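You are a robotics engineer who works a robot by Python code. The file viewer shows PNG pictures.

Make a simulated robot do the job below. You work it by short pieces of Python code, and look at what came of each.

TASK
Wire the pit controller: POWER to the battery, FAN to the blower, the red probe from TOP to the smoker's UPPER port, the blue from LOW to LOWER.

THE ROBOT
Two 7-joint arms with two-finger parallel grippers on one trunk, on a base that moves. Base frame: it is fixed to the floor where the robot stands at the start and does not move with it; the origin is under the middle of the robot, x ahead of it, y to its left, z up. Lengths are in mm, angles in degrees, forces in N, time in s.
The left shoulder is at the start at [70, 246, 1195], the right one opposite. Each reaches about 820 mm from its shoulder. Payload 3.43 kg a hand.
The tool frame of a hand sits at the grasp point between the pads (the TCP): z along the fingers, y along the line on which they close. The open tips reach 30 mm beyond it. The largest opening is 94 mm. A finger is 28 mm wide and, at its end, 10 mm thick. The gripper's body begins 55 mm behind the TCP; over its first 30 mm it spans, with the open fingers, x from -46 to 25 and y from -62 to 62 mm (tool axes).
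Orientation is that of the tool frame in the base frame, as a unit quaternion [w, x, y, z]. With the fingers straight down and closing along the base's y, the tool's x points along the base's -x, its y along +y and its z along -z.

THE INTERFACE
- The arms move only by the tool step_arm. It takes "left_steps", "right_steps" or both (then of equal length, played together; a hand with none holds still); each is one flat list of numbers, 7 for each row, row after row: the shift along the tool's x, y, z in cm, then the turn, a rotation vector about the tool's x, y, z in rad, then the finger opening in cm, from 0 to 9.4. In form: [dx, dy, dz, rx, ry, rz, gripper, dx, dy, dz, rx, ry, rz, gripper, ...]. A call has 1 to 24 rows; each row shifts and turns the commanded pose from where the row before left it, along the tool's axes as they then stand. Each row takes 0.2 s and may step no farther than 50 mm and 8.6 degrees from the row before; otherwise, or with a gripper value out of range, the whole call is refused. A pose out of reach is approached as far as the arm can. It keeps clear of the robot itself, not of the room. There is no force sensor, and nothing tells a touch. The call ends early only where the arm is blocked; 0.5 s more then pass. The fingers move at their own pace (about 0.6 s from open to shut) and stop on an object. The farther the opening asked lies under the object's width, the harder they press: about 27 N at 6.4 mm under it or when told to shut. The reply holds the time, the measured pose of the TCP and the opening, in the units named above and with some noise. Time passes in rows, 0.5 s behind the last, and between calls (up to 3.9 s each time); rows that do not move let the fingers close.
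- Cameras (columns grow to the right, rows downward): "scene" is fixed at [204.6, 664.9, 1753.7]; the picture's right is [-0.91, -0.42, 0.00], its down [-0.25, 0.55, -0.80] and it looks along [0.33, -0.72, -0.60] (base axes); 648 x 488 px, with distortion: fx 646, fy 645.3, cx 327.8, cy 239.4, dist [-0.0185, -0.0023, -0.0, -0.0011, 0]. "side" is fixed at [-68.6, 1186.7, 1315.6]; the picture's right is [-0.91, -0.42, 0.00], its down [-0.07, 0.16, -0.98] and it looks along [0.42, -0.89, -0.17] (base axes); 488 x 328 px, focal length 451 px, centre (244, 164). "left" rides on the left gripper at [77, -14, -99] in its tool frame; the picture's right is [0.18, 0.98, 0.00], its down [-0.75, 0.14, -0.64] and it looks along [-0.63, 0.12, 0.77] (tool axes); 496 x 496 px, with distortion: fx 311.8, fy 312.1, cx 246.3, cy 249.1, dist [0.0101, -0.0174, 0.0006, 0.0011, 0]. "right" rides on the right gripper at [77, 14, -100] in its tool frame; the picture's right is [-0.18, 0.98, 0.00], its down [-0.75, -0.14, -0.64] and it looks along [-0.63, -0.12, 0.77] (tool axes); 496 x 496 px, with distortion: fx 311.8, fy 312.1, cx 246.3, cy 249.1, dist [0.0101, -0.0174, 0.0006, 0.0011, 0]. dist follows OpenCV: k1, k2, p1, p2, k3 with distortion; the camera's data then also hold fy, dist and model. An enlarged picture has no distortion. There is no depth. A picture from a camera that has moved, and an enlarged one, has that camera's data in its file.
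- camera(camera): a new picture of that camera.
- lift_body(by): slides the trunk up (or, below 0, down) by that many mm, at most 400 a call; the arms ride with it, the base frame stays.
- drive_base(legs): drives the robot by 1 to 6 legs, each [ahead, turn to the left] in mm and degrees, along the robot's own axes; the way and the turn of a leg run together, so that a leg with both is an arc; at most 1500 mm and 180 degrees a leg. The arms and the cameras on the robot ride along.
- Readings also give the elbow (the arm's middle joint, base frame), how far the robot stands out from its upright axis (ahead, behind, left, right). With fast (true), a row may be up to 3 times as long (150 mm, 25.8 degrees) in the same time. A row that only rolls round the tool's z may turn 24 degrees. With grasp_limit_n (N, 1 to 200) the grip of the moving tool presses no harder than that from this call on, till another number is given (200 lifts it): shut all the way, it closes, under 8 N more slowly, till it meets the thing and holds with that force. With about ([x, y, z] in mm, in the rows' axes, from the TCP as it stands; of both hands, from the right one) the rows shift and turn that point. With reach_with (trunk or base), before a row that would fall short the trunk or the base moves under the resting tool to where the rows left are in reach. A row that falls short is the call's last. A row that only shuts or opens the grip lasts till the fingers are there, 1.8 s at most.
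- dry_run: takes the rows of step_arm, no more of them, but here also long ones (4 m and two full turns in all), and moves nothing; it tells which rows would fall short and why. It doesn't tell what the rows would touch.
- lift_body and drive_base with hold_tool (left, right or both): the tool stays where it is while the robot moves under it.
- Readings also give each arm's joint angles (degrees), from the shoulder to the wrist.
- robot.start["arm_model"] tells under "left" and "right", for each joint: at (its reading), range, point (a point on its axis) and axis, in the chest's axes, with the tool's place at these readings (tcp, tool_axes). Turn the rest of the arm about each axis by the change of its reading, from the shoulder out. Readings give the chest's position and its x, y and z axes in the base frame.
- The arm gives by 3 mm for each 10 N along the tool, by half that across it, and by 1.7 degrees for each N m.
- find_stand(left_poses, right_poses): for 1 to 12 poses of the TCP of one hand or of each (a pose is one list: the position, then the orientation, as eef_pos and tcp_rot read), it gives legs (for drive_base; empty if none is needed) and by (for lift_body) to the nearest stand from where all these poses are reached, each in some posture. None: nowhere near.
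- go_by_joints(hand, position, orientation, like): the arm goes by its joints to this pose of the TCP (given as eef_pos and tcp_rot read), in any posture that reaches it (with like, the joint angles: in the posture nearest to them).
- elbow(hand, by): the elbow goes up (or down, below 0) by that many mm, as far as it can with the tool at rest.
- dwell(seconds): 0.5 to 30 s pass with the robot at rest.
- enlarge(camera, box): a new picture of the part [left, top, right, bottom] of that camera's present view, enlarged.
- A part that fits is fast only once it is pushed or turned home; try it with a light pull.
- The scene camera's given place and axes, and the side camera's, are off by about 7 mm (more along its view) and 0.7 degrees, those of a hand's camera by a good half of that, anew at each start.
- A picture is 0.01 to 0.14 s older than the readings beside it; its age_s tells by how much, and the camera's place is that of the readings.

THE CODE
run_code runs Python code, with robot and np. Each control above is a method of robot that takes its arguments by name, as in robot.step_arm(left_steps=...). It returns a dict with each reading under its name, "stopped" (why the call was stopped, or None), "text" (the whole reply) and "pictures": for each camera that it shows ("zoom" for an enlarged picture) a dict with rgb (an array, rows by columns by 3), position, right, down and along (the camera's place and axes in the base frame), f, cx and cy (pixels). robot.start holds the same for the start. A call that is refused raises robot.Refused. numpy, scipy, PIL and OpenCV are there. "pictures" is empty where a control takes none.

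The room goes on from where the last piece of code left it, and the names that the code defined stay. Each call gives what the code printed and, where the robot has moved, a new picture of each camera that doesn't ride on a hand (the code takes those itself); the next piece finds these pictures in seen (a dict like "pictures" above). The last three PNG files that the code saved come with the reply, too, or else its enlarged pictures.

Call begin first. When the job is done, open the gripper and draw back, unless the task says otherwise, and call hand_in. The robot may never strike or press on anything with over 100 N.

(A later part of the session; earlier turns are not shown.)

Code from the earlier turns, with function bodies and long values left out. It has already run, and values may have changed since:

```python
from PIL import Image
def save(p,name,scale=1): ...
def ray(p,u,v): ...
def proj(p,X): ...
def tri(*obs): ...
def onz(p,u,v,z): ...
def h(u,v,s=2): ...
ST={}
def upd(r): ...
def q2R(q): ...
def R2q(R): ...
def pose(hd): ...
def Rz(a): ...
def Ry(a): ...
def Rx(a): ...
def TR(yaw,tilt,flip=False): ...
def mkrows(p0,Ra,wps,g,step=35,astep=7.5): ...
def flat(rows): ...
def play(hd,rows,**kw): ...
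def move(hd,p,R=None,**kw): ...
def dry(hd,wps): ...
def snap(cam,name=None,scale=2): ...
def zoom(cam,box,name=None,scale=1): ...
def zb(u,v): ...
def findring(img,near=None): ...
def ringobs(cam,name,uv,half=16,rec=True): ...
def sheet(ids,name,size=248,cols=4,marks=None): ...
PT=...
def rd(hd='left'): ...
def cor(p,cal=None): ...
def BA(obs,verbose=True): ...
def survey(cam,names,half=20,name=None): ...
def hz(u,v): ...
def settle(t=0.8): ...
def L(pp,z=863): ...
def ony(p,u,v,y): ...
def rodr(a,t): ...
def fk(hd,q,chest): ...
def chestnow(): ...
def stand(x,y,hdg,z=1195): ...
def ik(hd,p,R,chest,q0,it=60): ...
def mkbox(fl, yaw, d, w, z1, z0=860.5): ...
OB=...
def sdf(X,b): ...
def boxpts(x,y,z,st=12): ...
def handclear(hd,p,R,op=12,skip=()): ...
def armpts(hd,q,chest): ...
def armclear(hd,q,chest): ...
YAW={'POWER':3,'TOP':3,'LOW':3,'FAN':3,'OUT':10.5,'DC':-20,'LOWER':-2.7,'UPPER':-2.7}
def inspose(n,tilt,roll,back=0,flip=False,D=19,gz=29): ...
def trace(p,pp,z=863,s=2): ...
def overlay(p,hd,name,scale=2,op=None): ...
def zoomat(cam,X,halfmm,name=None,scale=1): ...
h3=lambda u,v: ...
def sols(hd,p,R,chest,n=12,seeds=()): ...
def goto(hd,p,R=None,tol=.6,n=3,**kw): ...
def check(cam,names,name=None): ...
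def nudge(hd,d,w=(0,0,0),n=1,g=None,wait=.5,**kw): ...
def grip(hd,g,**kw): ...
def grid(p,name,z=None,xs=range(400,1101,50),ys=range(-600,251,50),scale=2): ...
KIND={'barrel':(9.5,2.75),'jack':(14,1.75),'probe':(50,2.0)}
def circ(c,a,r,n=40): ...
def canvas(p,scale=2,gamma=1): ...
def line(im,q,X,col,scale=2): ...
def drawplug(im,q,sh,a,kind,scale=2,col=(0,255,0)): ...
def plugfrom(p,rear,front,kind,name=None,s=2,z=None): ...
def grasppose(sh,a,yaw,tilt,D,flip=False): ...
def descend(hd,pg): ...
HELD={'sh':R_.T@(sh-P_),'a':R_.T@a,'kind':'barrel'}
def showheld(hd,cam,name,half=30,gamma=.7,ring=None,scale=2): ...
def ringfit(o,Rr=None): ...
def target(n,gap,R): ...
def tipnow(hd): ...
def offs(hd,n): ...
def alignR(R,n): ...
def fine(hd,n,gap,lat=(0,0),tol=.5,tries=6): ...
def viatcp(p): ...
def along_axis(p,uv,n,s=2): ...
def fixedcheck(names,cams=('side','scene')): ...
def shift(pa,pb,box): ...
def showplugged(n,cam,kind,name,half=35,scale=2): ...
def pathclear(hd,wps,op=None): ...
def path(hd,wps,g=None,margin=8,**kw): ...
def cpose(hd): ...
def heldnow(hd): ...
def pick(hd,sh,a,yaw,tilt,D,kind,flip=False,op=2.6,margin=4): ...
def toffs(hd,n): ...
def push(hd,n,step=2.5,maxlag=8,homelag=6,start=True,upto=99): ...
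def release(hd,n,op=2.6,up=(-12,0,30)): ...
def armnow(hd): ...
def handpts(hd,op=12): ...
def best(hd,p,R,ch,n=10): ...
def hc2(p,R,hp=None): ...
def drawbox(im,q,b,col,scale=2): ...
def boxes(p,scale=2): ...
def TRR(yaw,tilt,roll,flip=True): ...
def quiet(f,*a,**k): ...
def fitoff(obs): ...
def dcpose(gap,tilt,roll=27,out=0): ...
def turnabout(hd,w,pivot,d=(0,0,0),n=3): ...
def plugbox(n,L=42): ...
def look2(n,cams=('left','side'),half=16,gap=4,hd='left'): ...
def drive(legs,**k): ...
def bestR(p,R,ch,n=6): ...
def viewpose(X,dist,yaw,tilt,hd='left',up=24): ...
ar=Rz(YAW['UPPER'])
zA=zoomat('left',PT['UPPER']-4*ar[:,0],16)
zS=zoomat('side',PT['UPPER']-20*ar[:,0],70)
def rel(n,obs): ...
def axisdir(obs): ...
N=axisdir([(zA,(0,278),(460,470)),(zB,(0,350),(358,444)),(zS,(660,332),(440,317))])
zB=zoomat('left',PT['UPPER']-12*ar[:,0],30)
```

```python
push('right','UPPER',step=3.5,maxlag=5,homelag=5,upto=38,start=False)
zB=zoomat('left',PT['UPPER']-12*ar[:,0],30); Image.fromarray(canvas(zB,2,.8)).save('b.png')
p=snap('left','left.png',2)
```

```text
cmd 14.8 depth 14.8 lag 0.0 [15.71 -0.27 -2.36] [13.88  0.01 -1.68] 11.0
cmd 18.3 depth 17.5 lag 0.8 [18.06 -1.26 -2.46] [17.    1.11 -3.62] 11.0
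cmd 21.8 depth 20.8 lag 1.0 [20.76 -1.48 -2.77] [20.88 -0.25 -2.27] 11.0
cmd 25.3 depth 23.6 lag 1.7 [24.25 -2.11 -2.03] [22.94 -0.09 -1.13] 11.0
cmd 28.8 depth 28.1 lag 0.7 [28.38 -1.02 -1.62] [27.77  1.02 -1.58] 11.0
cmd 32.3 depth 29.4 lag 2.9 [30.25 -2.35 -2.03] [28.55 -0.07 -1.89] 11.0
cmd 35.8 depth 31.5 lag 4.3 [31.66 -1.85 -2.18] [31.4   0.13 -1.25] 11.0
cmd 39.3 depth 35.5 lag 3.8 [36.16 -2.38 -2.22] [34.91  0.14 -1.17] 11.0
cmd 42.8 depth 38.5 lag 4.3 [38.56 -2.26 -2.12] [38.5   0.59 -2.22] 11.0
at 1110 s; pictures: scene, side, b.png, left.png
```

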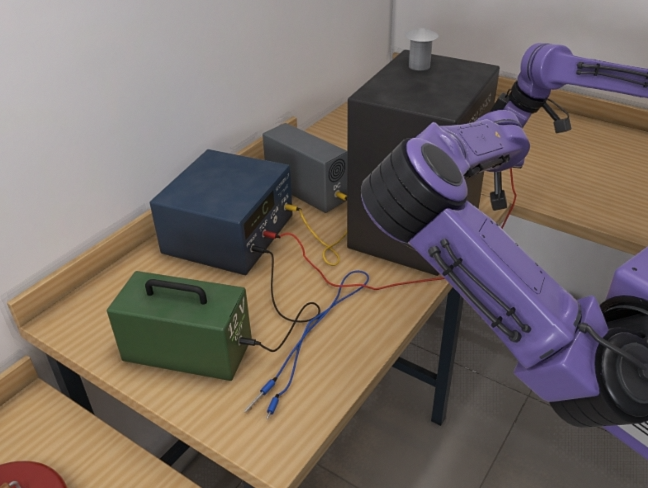

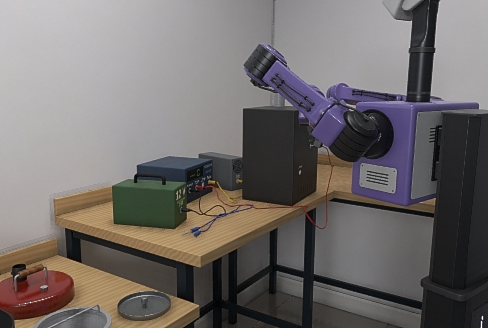

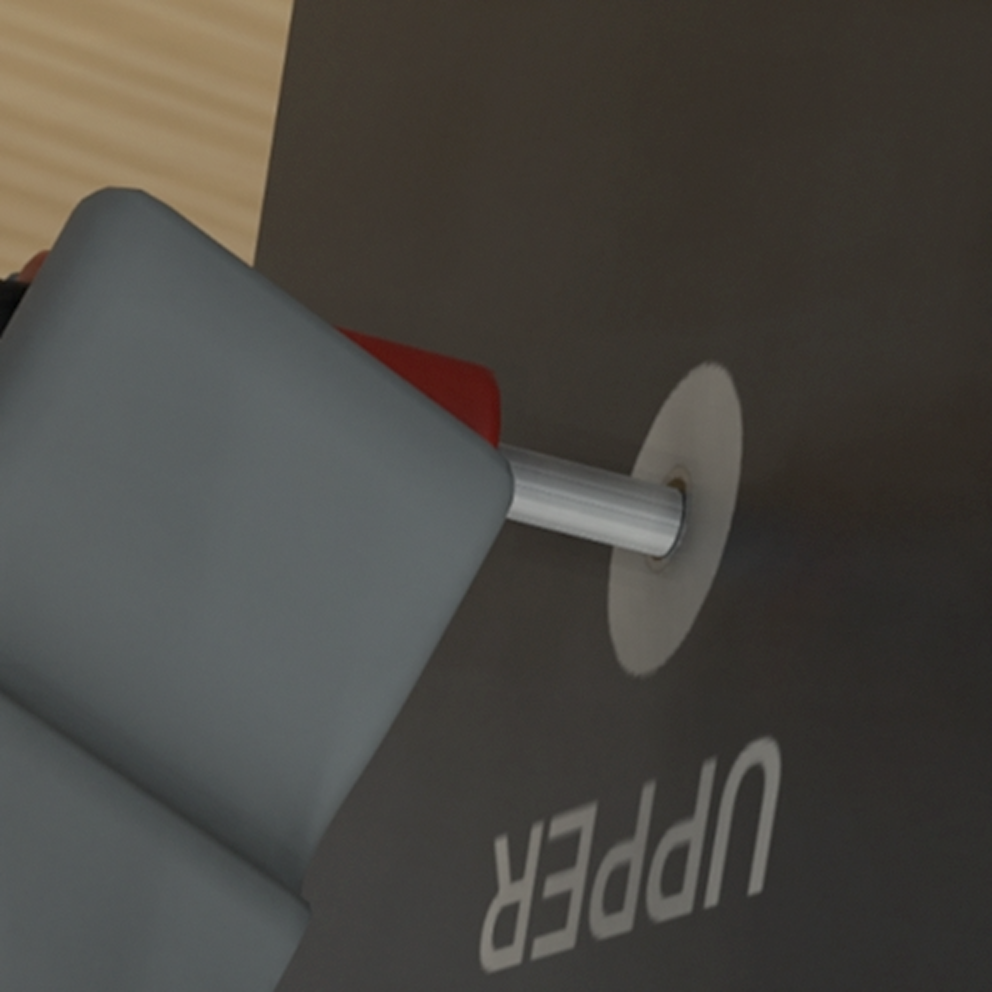

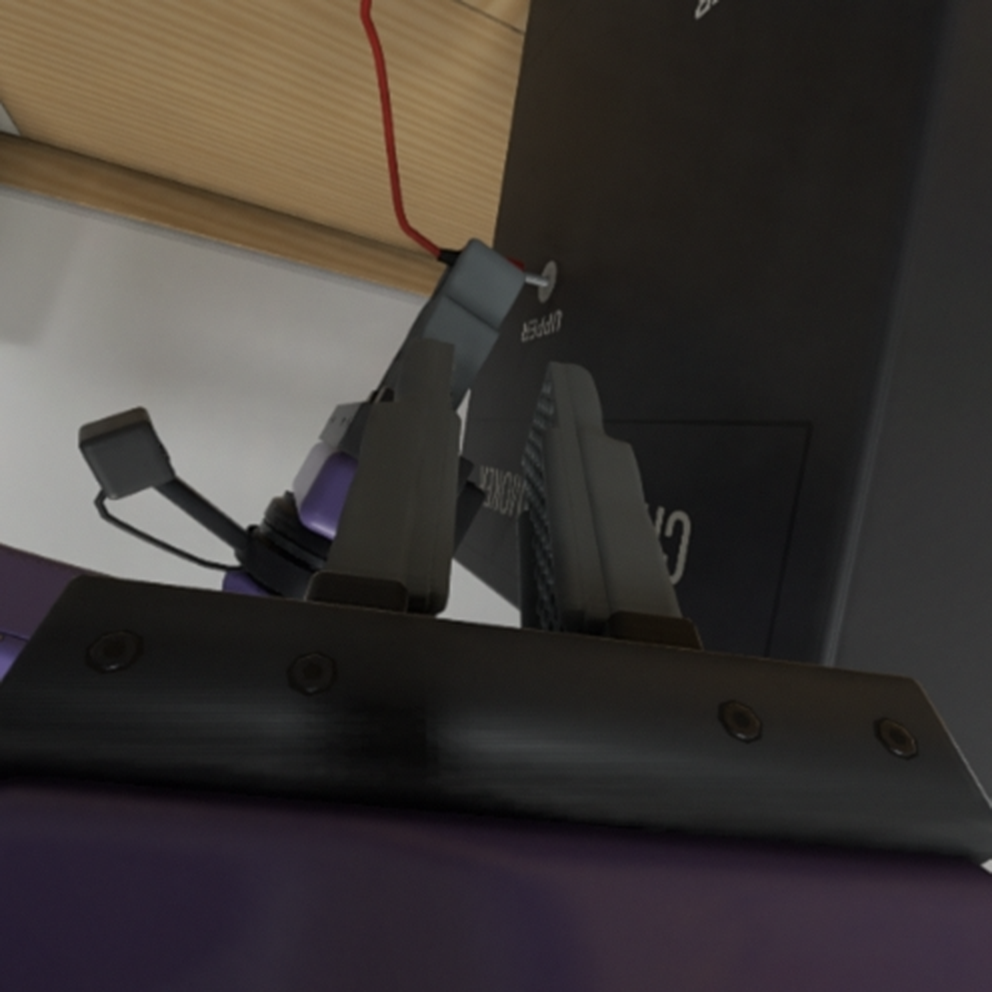

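```python
push('right','UPPER',step=2.2,maxlag=7.5,homelag=6,upto=49.5,start=False)
zB=zoomat('left',PT['UPPER']-12*ar[:,0],30); Image.fromarray(canvas(zB,2,.8)).save('b.png')
```

```text
cmd 45.0 depth 40.9 lag 4.1 [40.64 -2.76 -2.17] [41.22 -0.31 -1.05] 11.0
cmd 47.2 depth 44.6 lag 2.6 [44.82 -1.72 -2.58] [44.33  1.18 -1.99] 11.0
cmd 49.4 depth 45.9 lag 3.5 [45.82 -1.21 -2.53] [45.93  1.47 -3.39] 11.0
cmd 51.6 depth 48.3 lag 3.3 [48.52 -1.16 -3.72] [48.16 -0.25 -1.21] 11.0
cmd 53.8 depth 49.4 lag 4.4 [49.51 -1.56 -2.46] [49.33 -0.16 -1.24] 11.0
cmd 56.0 depth 52.2 lag 3.8 [52.23  0.08 -2.56] [52.19  0.5  -2.72] 11.0
at 1118 s; pictures: scene, side, b.png
```

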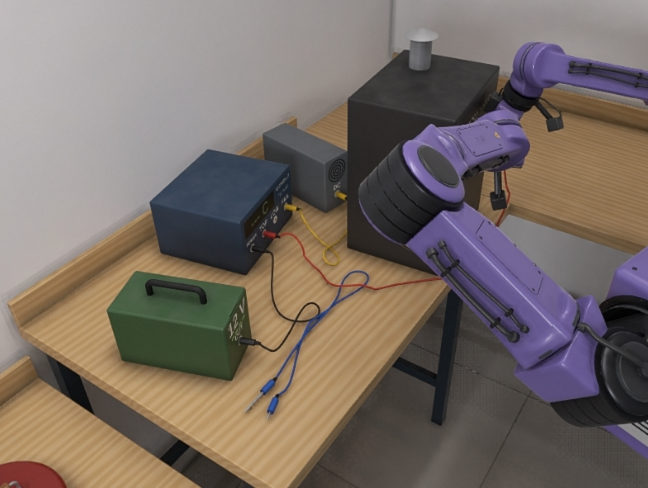

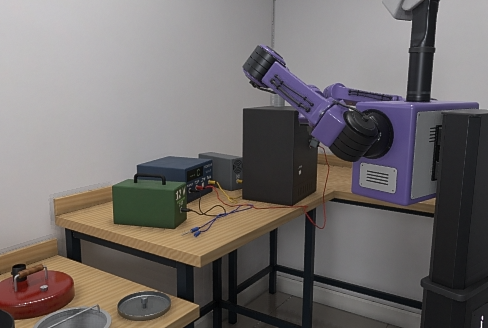

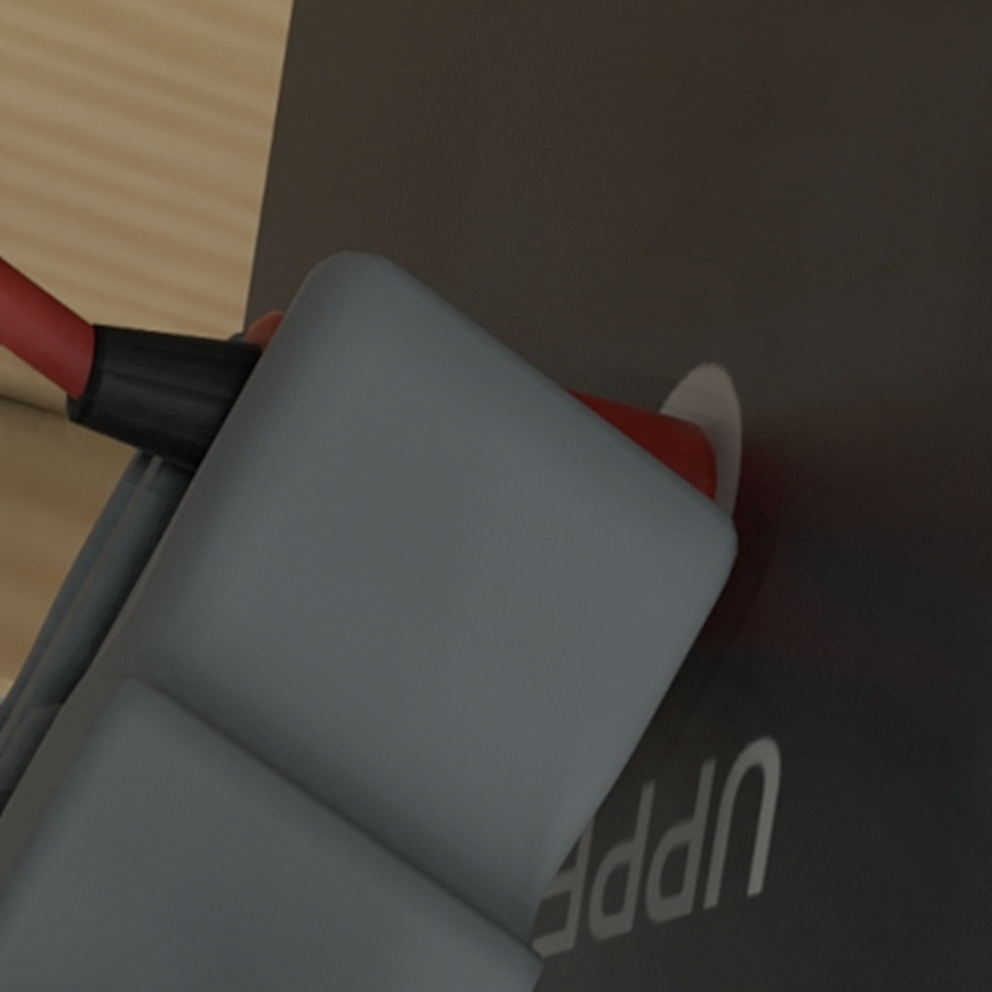

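```python
nudge('right',ar@[1.6,0,0]); print(toffs('right','UPPER'),offs('right','UPPER'))
zB=zoomat('left',PT['UPPER']-12*ar[:,0],30); Image.fromarray(canvas(zB,2,.8)).save('b.png')
nudge('right',ar@[-4.2,0,0],n=2); print(toffs('right','UPPER'),offs('right','UPPER'))
zB=zoomat('left',PT['UPPER']-12*ar[:,0],30); Image.fromarray(canvas(zB,2,.8)).save('c.png')
```

```text
[52.18  0.07 -2.72] [52.13  0.42 -2.76]
[52.05 -0.2  -2.81] [52.07 -0.26 -2.3 ]
at 1120 s; pictures: scene, side, b.png, c.png
```

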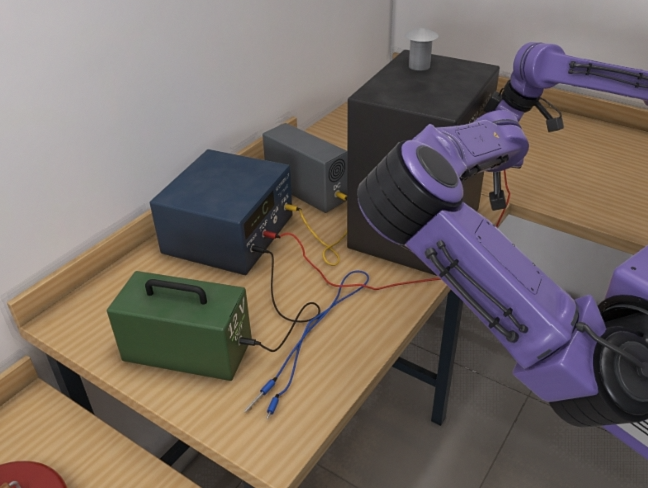

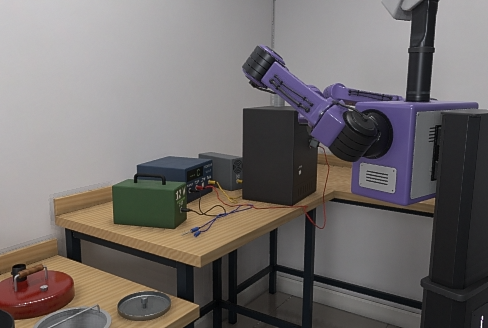

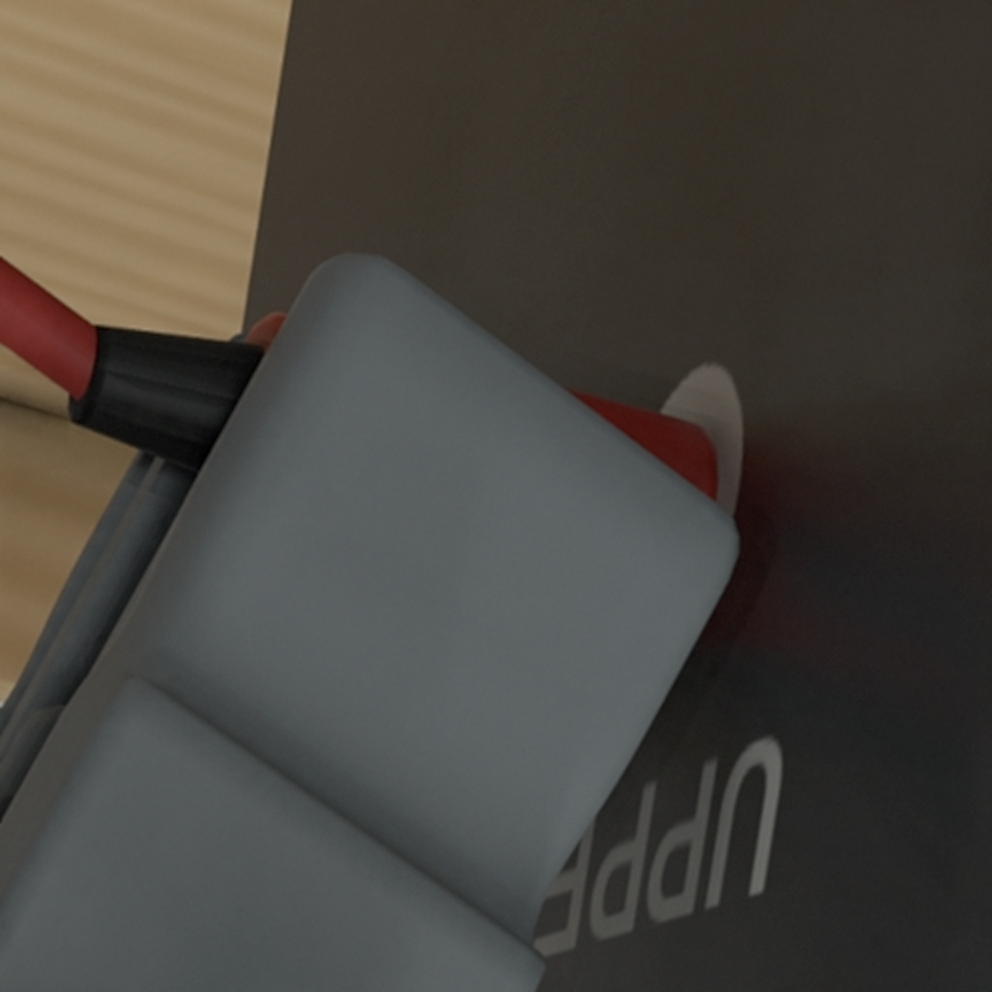

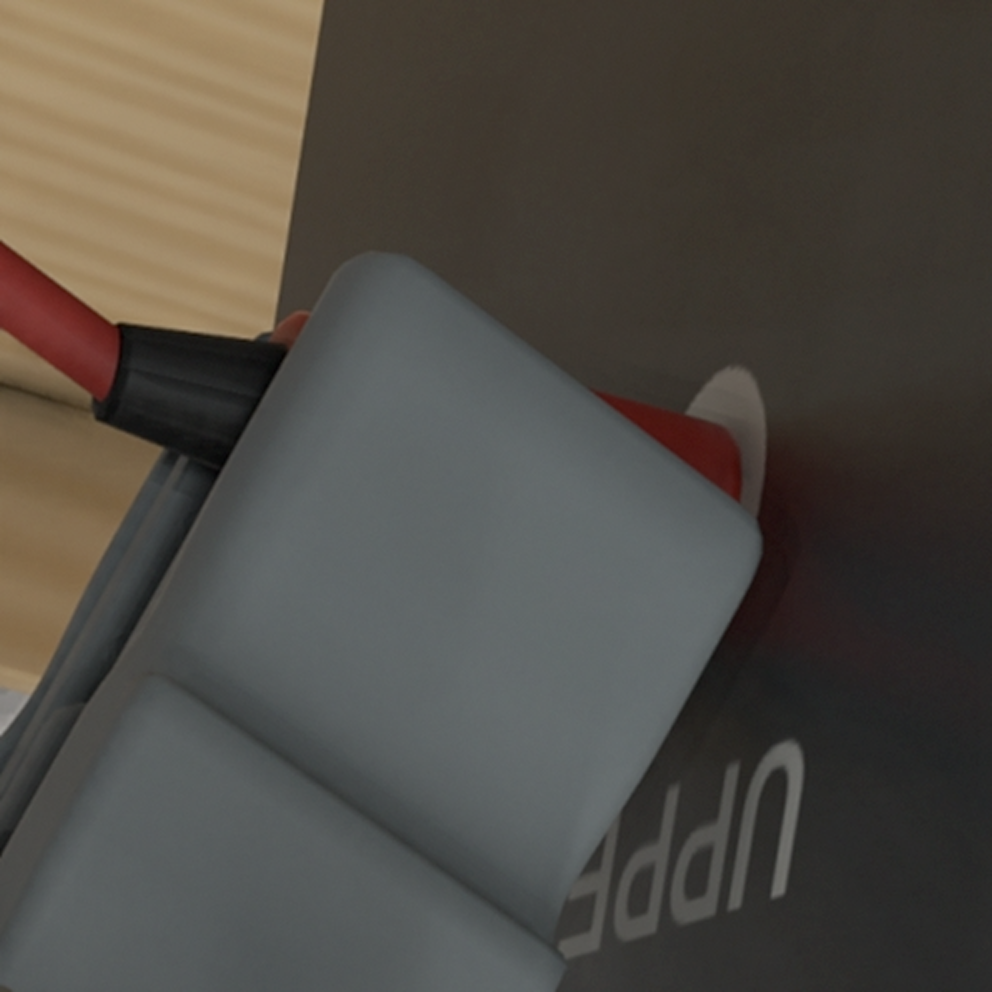

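```python
grip('right',2.4)
P_,R_=pose('right')
nudge('right',-R_[:,2]*25-ar[:,0]*4,n=4)
nudge('right',-R_[:,2]*35-ar[:,0]*25,n=4)
zB=zoomat('left',PT['UPPER']-12*ar[:,0],35); Image.fromarray(canvas(zB,2,.8)).save('b.png')
p=snap('right','right.png',2)
```

```text
opening 23.9 [ 408.4 -533.1 1098.9]
at 1125 s; pictures: scene, side, b.png, right.png
```

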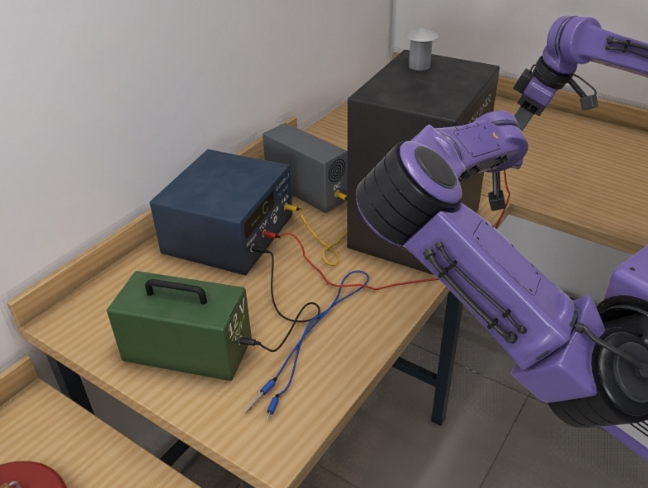

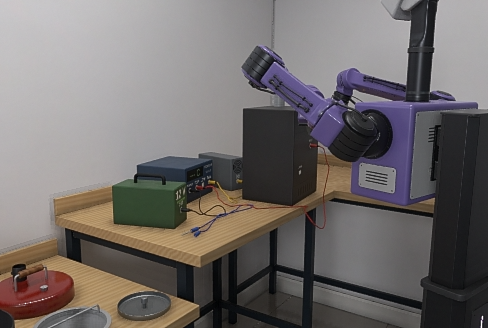

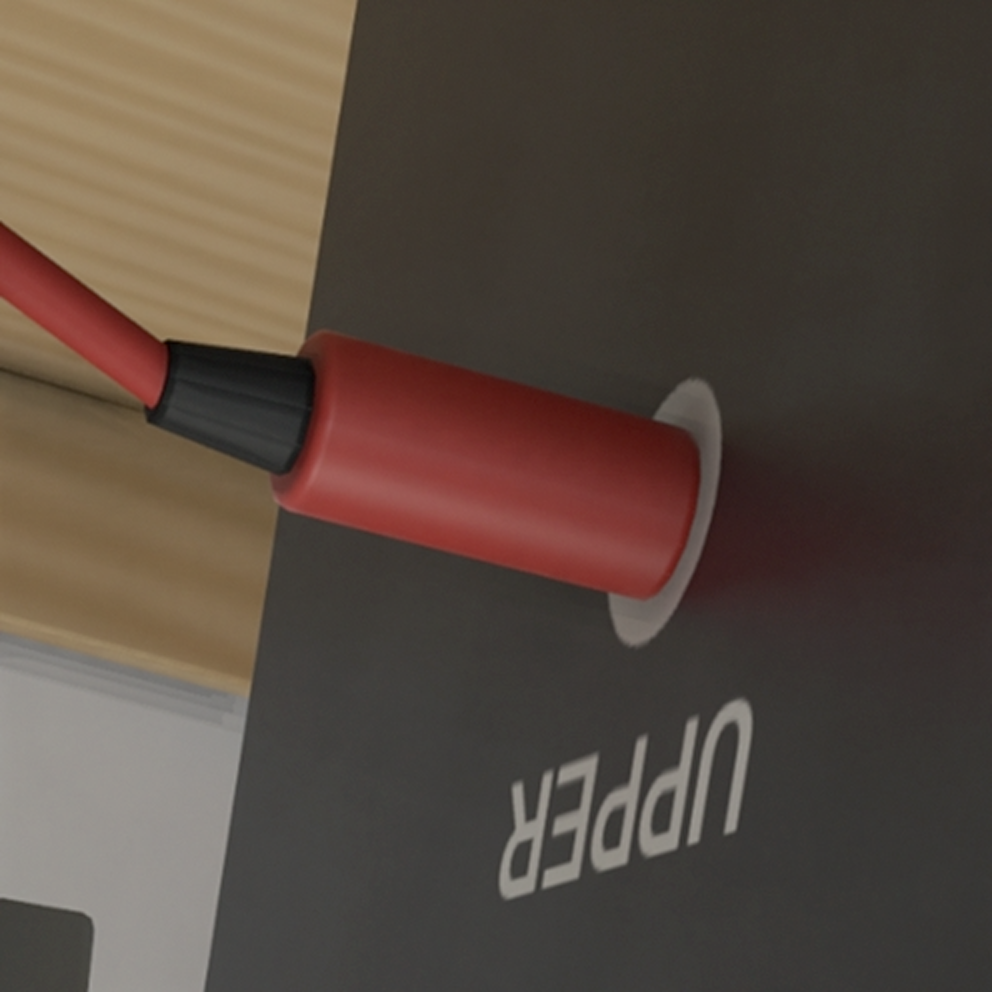

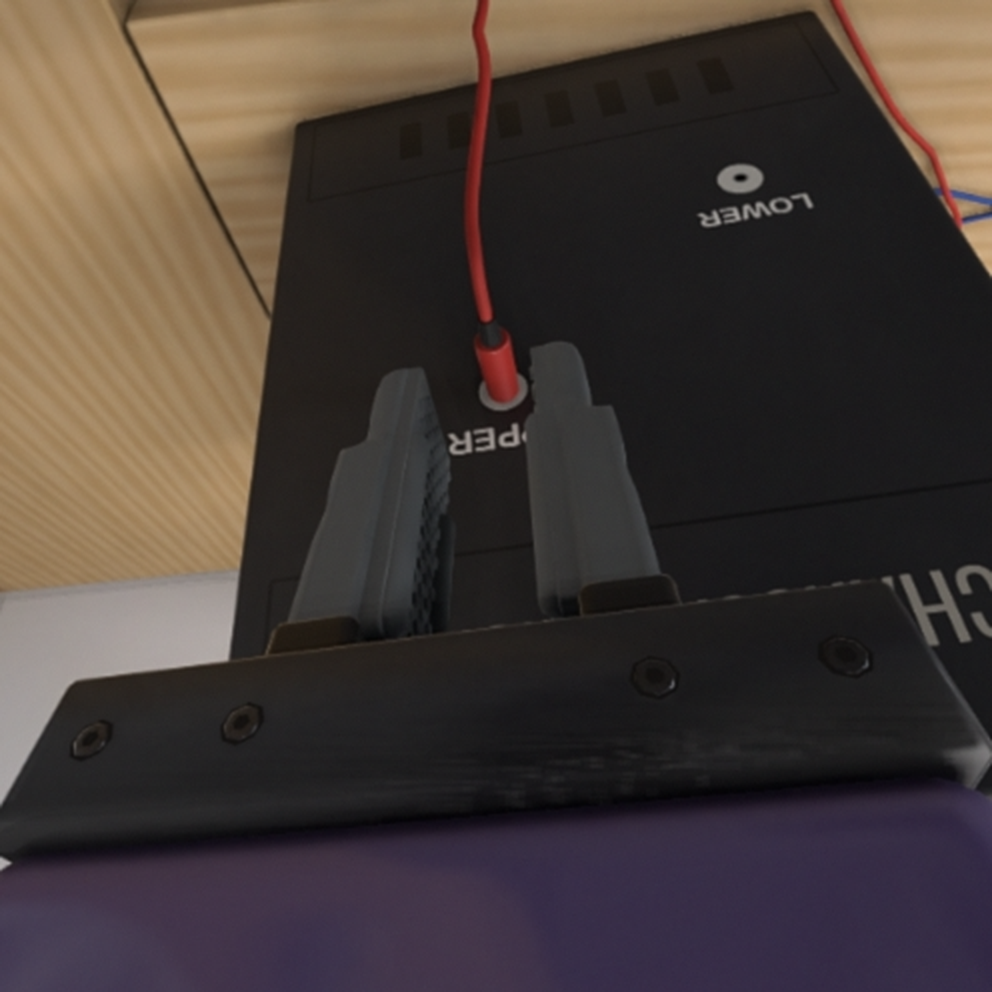

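```python
plugbox('UPPER'); print(OB.keys())
P_,R_=pose('right')
move('right',[270,-540,1260],TR(-3,30),step=25)
path('left',[([330,-310,1140],TR(-70,45)),([400,-180,1100],TR(-70,15)),([520,-10,1040],TR(-70,0))],step=30,astep=7)
settle(.5); print(ST['left_joint angles'])
p=snap('left','left.png',2)
z=zoomat('scene',[600,-90,862],230,'sc.png',2)
```

```text
dict_keys(['smoker', 'chim', 'ctl', 'blower', 'batt', 'handle', 'table', 'wall', 'bench2', 'plugPOWER', 'plugOUT', 'plugFAN', 'plugDC', 'plugTOP'])
right at [ 272.2 -538.7 1260.3] err [2.2 1.3 0.3] rot err [-0.   -0.05 -0.09] open 23.9
left at [ 521.4   -8.9 1039.9] err [ 1.4  1.1 -0.1] rot err [-0.38 -0.15 -0.21] open 20.3
[137.5, 61.3, 40.6, 112.3, -45.2, -91.9, 23.6]
at 1131 s; pictures: scene, side, left.png, sc.png
```

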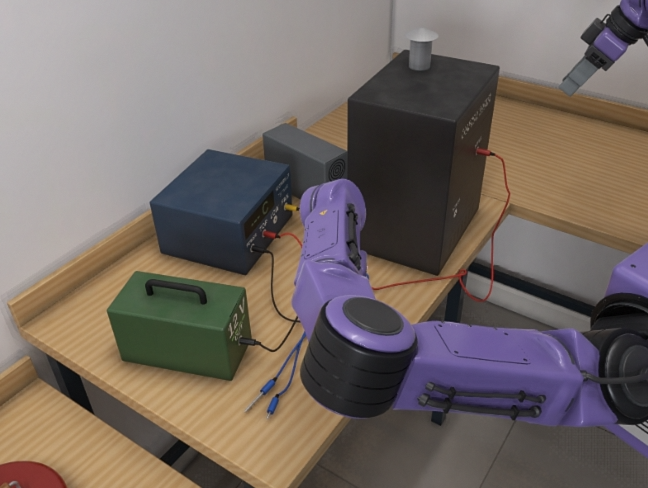

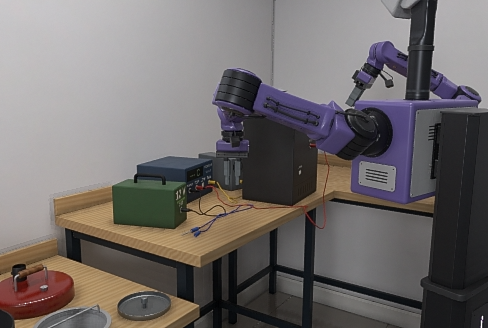

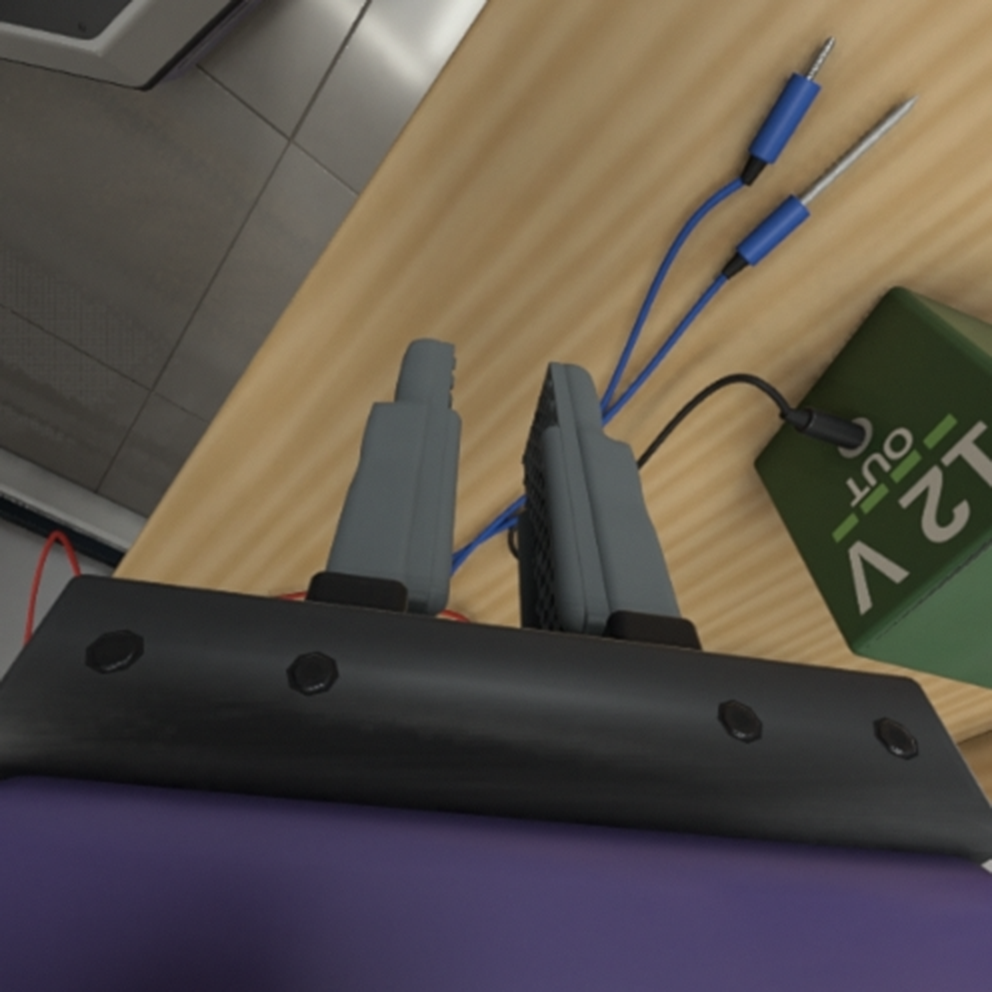

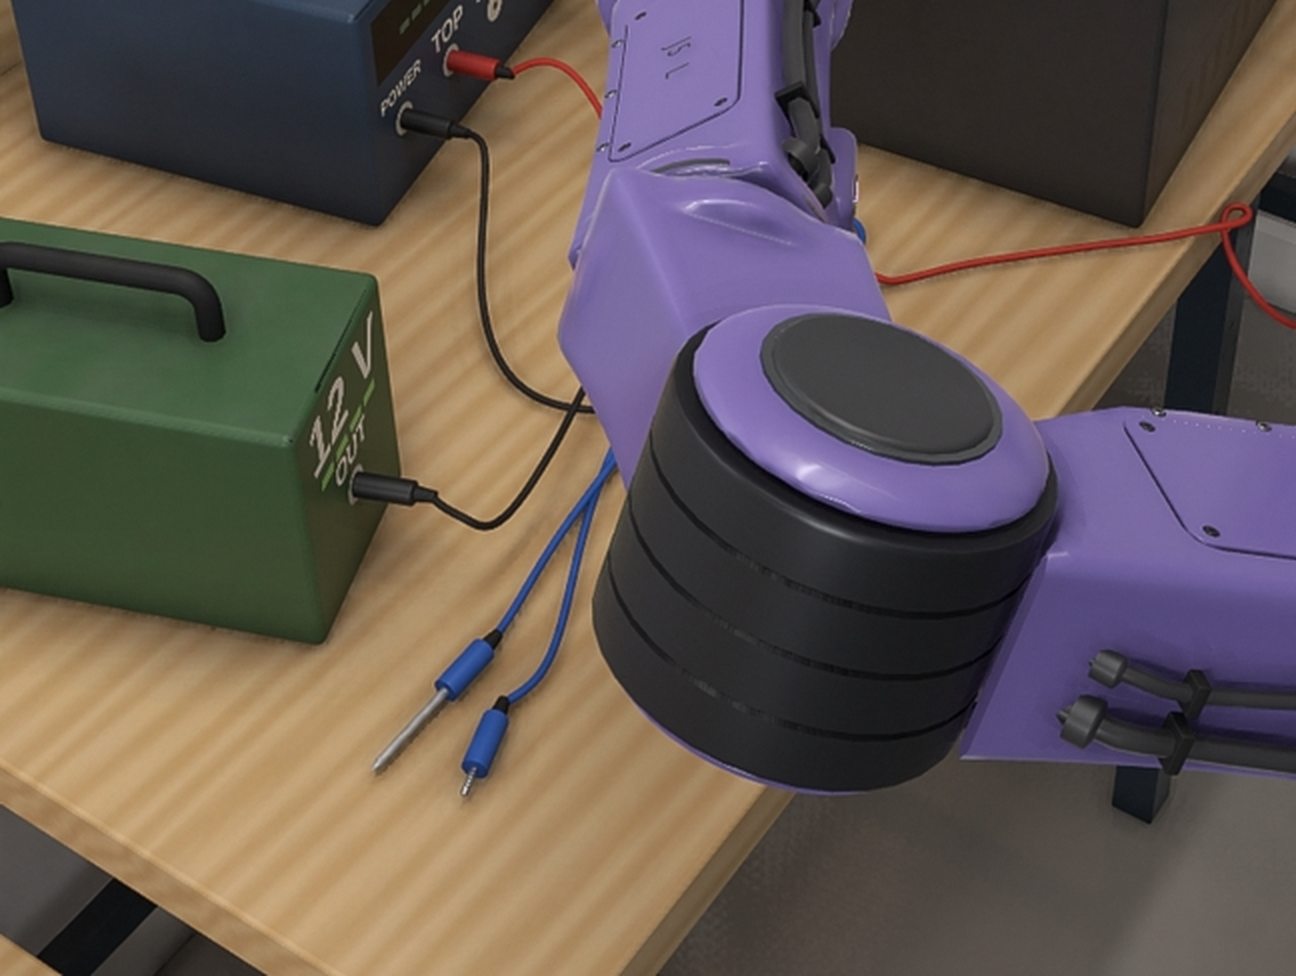

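```python
OB['plugUPPER']=plugbox('UPPER')
sh,a,yaw=plugfrom(p,(760,160),(806,80),'jack' if 'jack' in KIND else list(KIND)[0])
shp,ap,yawp=plugfrom(p,(745,257),(801,204),'probe')
print(KIND)
pg,Rg=grasppose(sh,a,yaw,18,17,True); print(pg,hc2(pg,Rg,handpts('left',26)))
print(sols('left',pg,Rg,chestnow(),8)[:2])
for st in [(84,-130,-21),(100,-130,-21),(84,-150,-21),(70,-120,-27)]:
  for tilt,roll in((18,10),(18,20),(15,25)):
    pi,Ri=inspose('LOW',tilt,roll,0,True,17)
    print(st,tilt,roll,min(hc2(pi,Ri,handpts('left',22)).values()),best('left',pi,Ri,stand(*st)))
```

```text
shoulder [593.64  89.63 867.2 ] yaw 101.0 len 28.4
shoulder [625.7   59.13 867.2 ] yaw 82.1 len 27.7
{'barrel': (9.5, 2.75), 'jack': (14, 1.75), 'probe': (50, 2.0)}
[598.66  63.84 894.26] {'finger': (1.1, 'table'), 'body': (30.4, 'plugOUT'), 'neck': (53.3, 'batt'), 'cam': (100.8, 'batt'), 'wrist': (71.4, 'batt')}
[(54, (53.9, 'batt'), [83.0, 60.0, 80.0, 87.0, -65.0, -110.0, 12.0]), (57, (53.9, 'batt'), [93.0, 58.0, 67.0, 87.0, -62.0, -104.0, 10.0])]
(84, -130, -21) 18 10 (4.1, 'ctl') []
(84, -130, -21) 18 20 (4.1, 'ctl') [(28, (57.4, 'smoker'), [84.0, 5.0, 82.0, 36.0, -75.0, -63.0, -102.0])]
(84, -130, -21) 15 25 (3.9, 'ctl') [(31, (61.2, 'ctl'), [85.0, 8.0, 79.0, 38.0, -66.0, -59.0, -107.0])]
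(100, -130, -21) 18 10 (4.1, 'ctl') [(20, (30.6, 'smoker'), [85.0, -3.0, 81.0, 28.0, -74.0, -75.0, -99.0])]
(100, -130, -21) 18 20 (4.1, 'ctl') [(30, (58.1, 'smoker'), [92.0, 7.0, 64.0, 46.0, -63.0, -56.0, -98.0])]
(100, -130, -21) 15 25 (3.9, 'ctl') [(35, (61.9, 'ctl'), [80.0, 12.0, 91.0, 47.0, -80.0, -63.0, -99.0])]
(84, -150, -21) 18 10 (4.1, 'ctl') [(22, (30.1, 'smoker'), [86.0, -1.0, 77.0, 27.0, -70.0, -73.0, -103.0])]
(84, -150, -21) 18 20 (4.1, 'ctl') [(32, (57.5, 'smoker'), [90.0, 9.0, 68.0, 45.0, -65.0, -57.0, -101.0])]
(84, -150, -21) 15 25 (3.9, 'ctl') [(36, (61.3, 'ctl'), [87.0, 13.0, 75.0, 45.0, -65.0, -56.0, -106.0])]
(70, -120, -27) 18 10 (4.1, 'ctl') [(22, (29.7, 'smoker'), [90.0, -0.0, 57.0, 24.0, -50.0, -68.0, -105.0])]
(70, -120, -27) 18 20 (4.1, 'ctl') [(38, (58.3, 'smoker'), [82.0, 15.0, 89.0, 44.0, -82.0, -66.0, -97.0])]
(70, -120, -27) 15 25 (3.9, 'ctl') [(41, (61.6, 'ctl'), [82.0, 18.0, 89.0, 45.0, -76.0, -62.0, -102.0])]
at 1131 s; pictures: none, as the robot has not moved
```

```python
path('left',[(pg+[0,0,130],Rg),(pg+[0,0,45],Rg)],g=2.6,step=25); settle(.6)
z=zoomat('left',sh-14*a,35,'z.png',2)
print(ST['left_joint angles'])
```

```text
left at [598.3  63.  938. ] err [-0.36 -0.84 -1.26] rot err [0.11 0.39 0.07] open 26.2
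[118.1, 50.8, 37.7, 89.6, -49.9, -93.7, 4.3]
at 1134 s; pictures: scene, side, z.png
```

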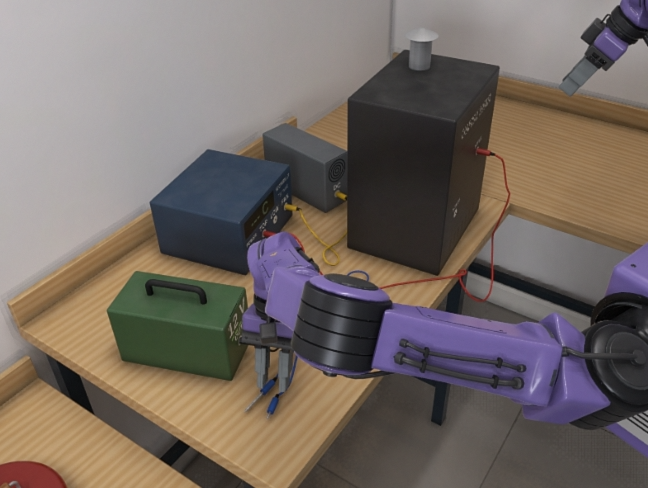

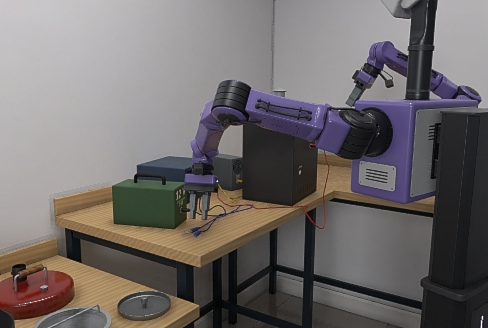

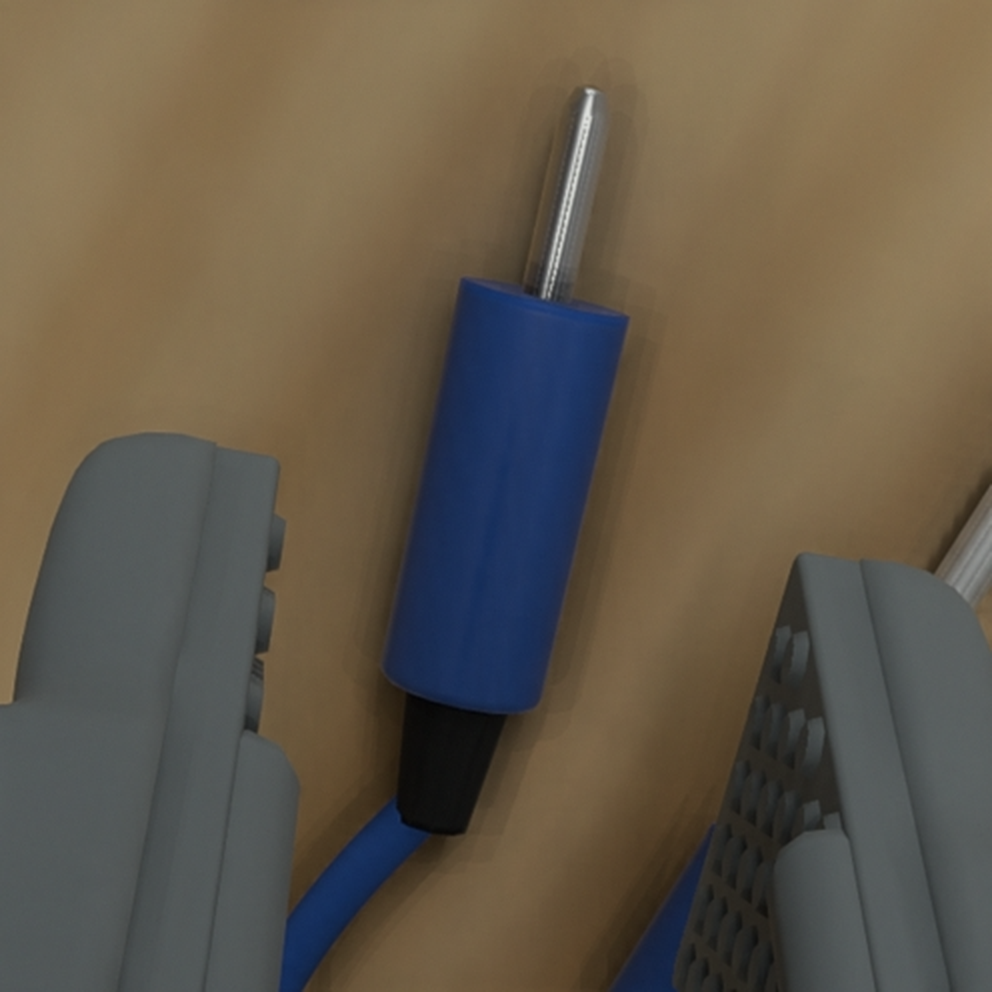

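```python
sh,a,yaw=plugfrom(z,(461,688),(546,298),'jack')
pick('left',sh,a,yaw,18,17,'jack',flip=True,op=2.0)
HELD['sh'][1]=-0.8
nudge('left',[0,0,30],n=3)
showheld('left','left','z.png',half=30)
print(ST['left_opening'])
```

```text
shoulder [594.52  89.76 867.2 ] yaw 99.4 len 27.7
left at [598.2  63.8 909.3] err [-2.08 -0.28 -0.96] rot [-0.02 -0.19  0.12] open 20.2 q [114.  51.  39.  89. -54. -90.   2.]
down [ 1.92  4.22 -1.36]
opening 10.8 [601.4  65.4 892.6]
{'sh': array([16.99, -1.5 , 32.18]), 'a': array([0.95, 0.  , 0.31]), 'kind': 'jack'}
10.8
at 1143 s; pictures: scene, side, z.png
```

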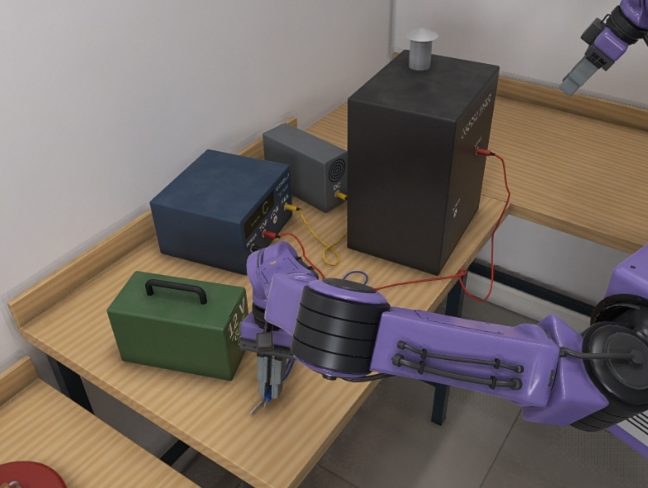

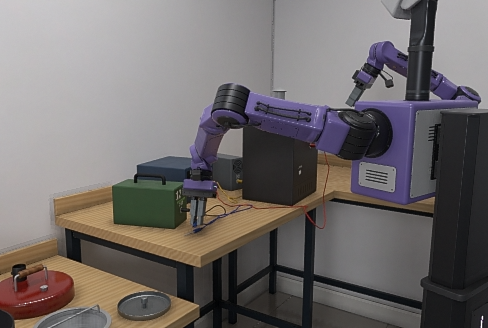

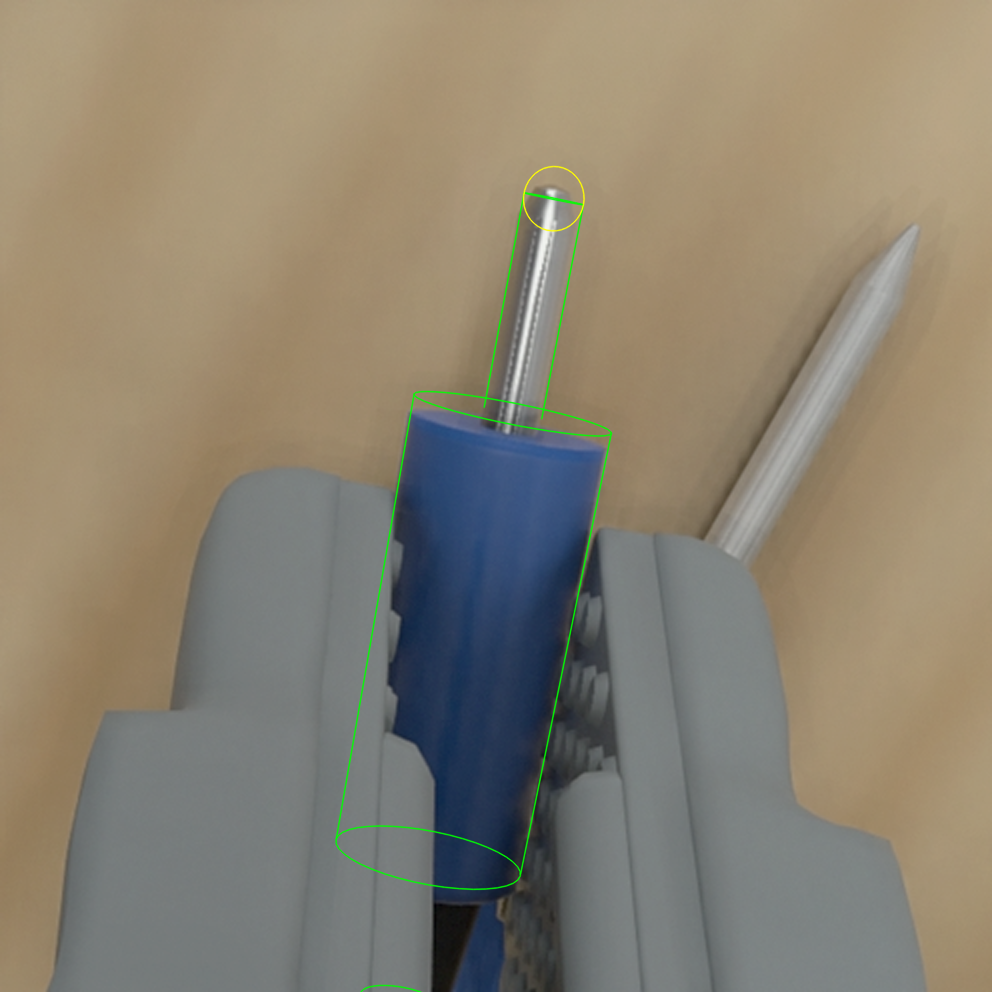

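```python
HELD['sh']=HELD['sh']-0.9*HELD['a']; HELD_B={k:(v.copy() if hasattr(v,'copy') else v) for k,v in HELD.items()}
P_,R_=pose('left')
path('left',[([600,40,1000],TR(80,10,True)),([600,-10,1080],TR(60,5,True))],step=15,astep=5); settle(.6)
z=zoomat('side',[600,-80,950],260,'sd.png',2)
z2=zoomat('scene',[600,-120,862],230,'sc.png',2)
p=snap('left','left.png',2)
```

```text
left at [ 598.9  -11.  1079.3] err [-1.1 -1.  -0.7] rot err [0.06 0.4  0.08] open 10.8
at 1146 s; pictures: scene, side, sd.png, sc.png, left.png
```

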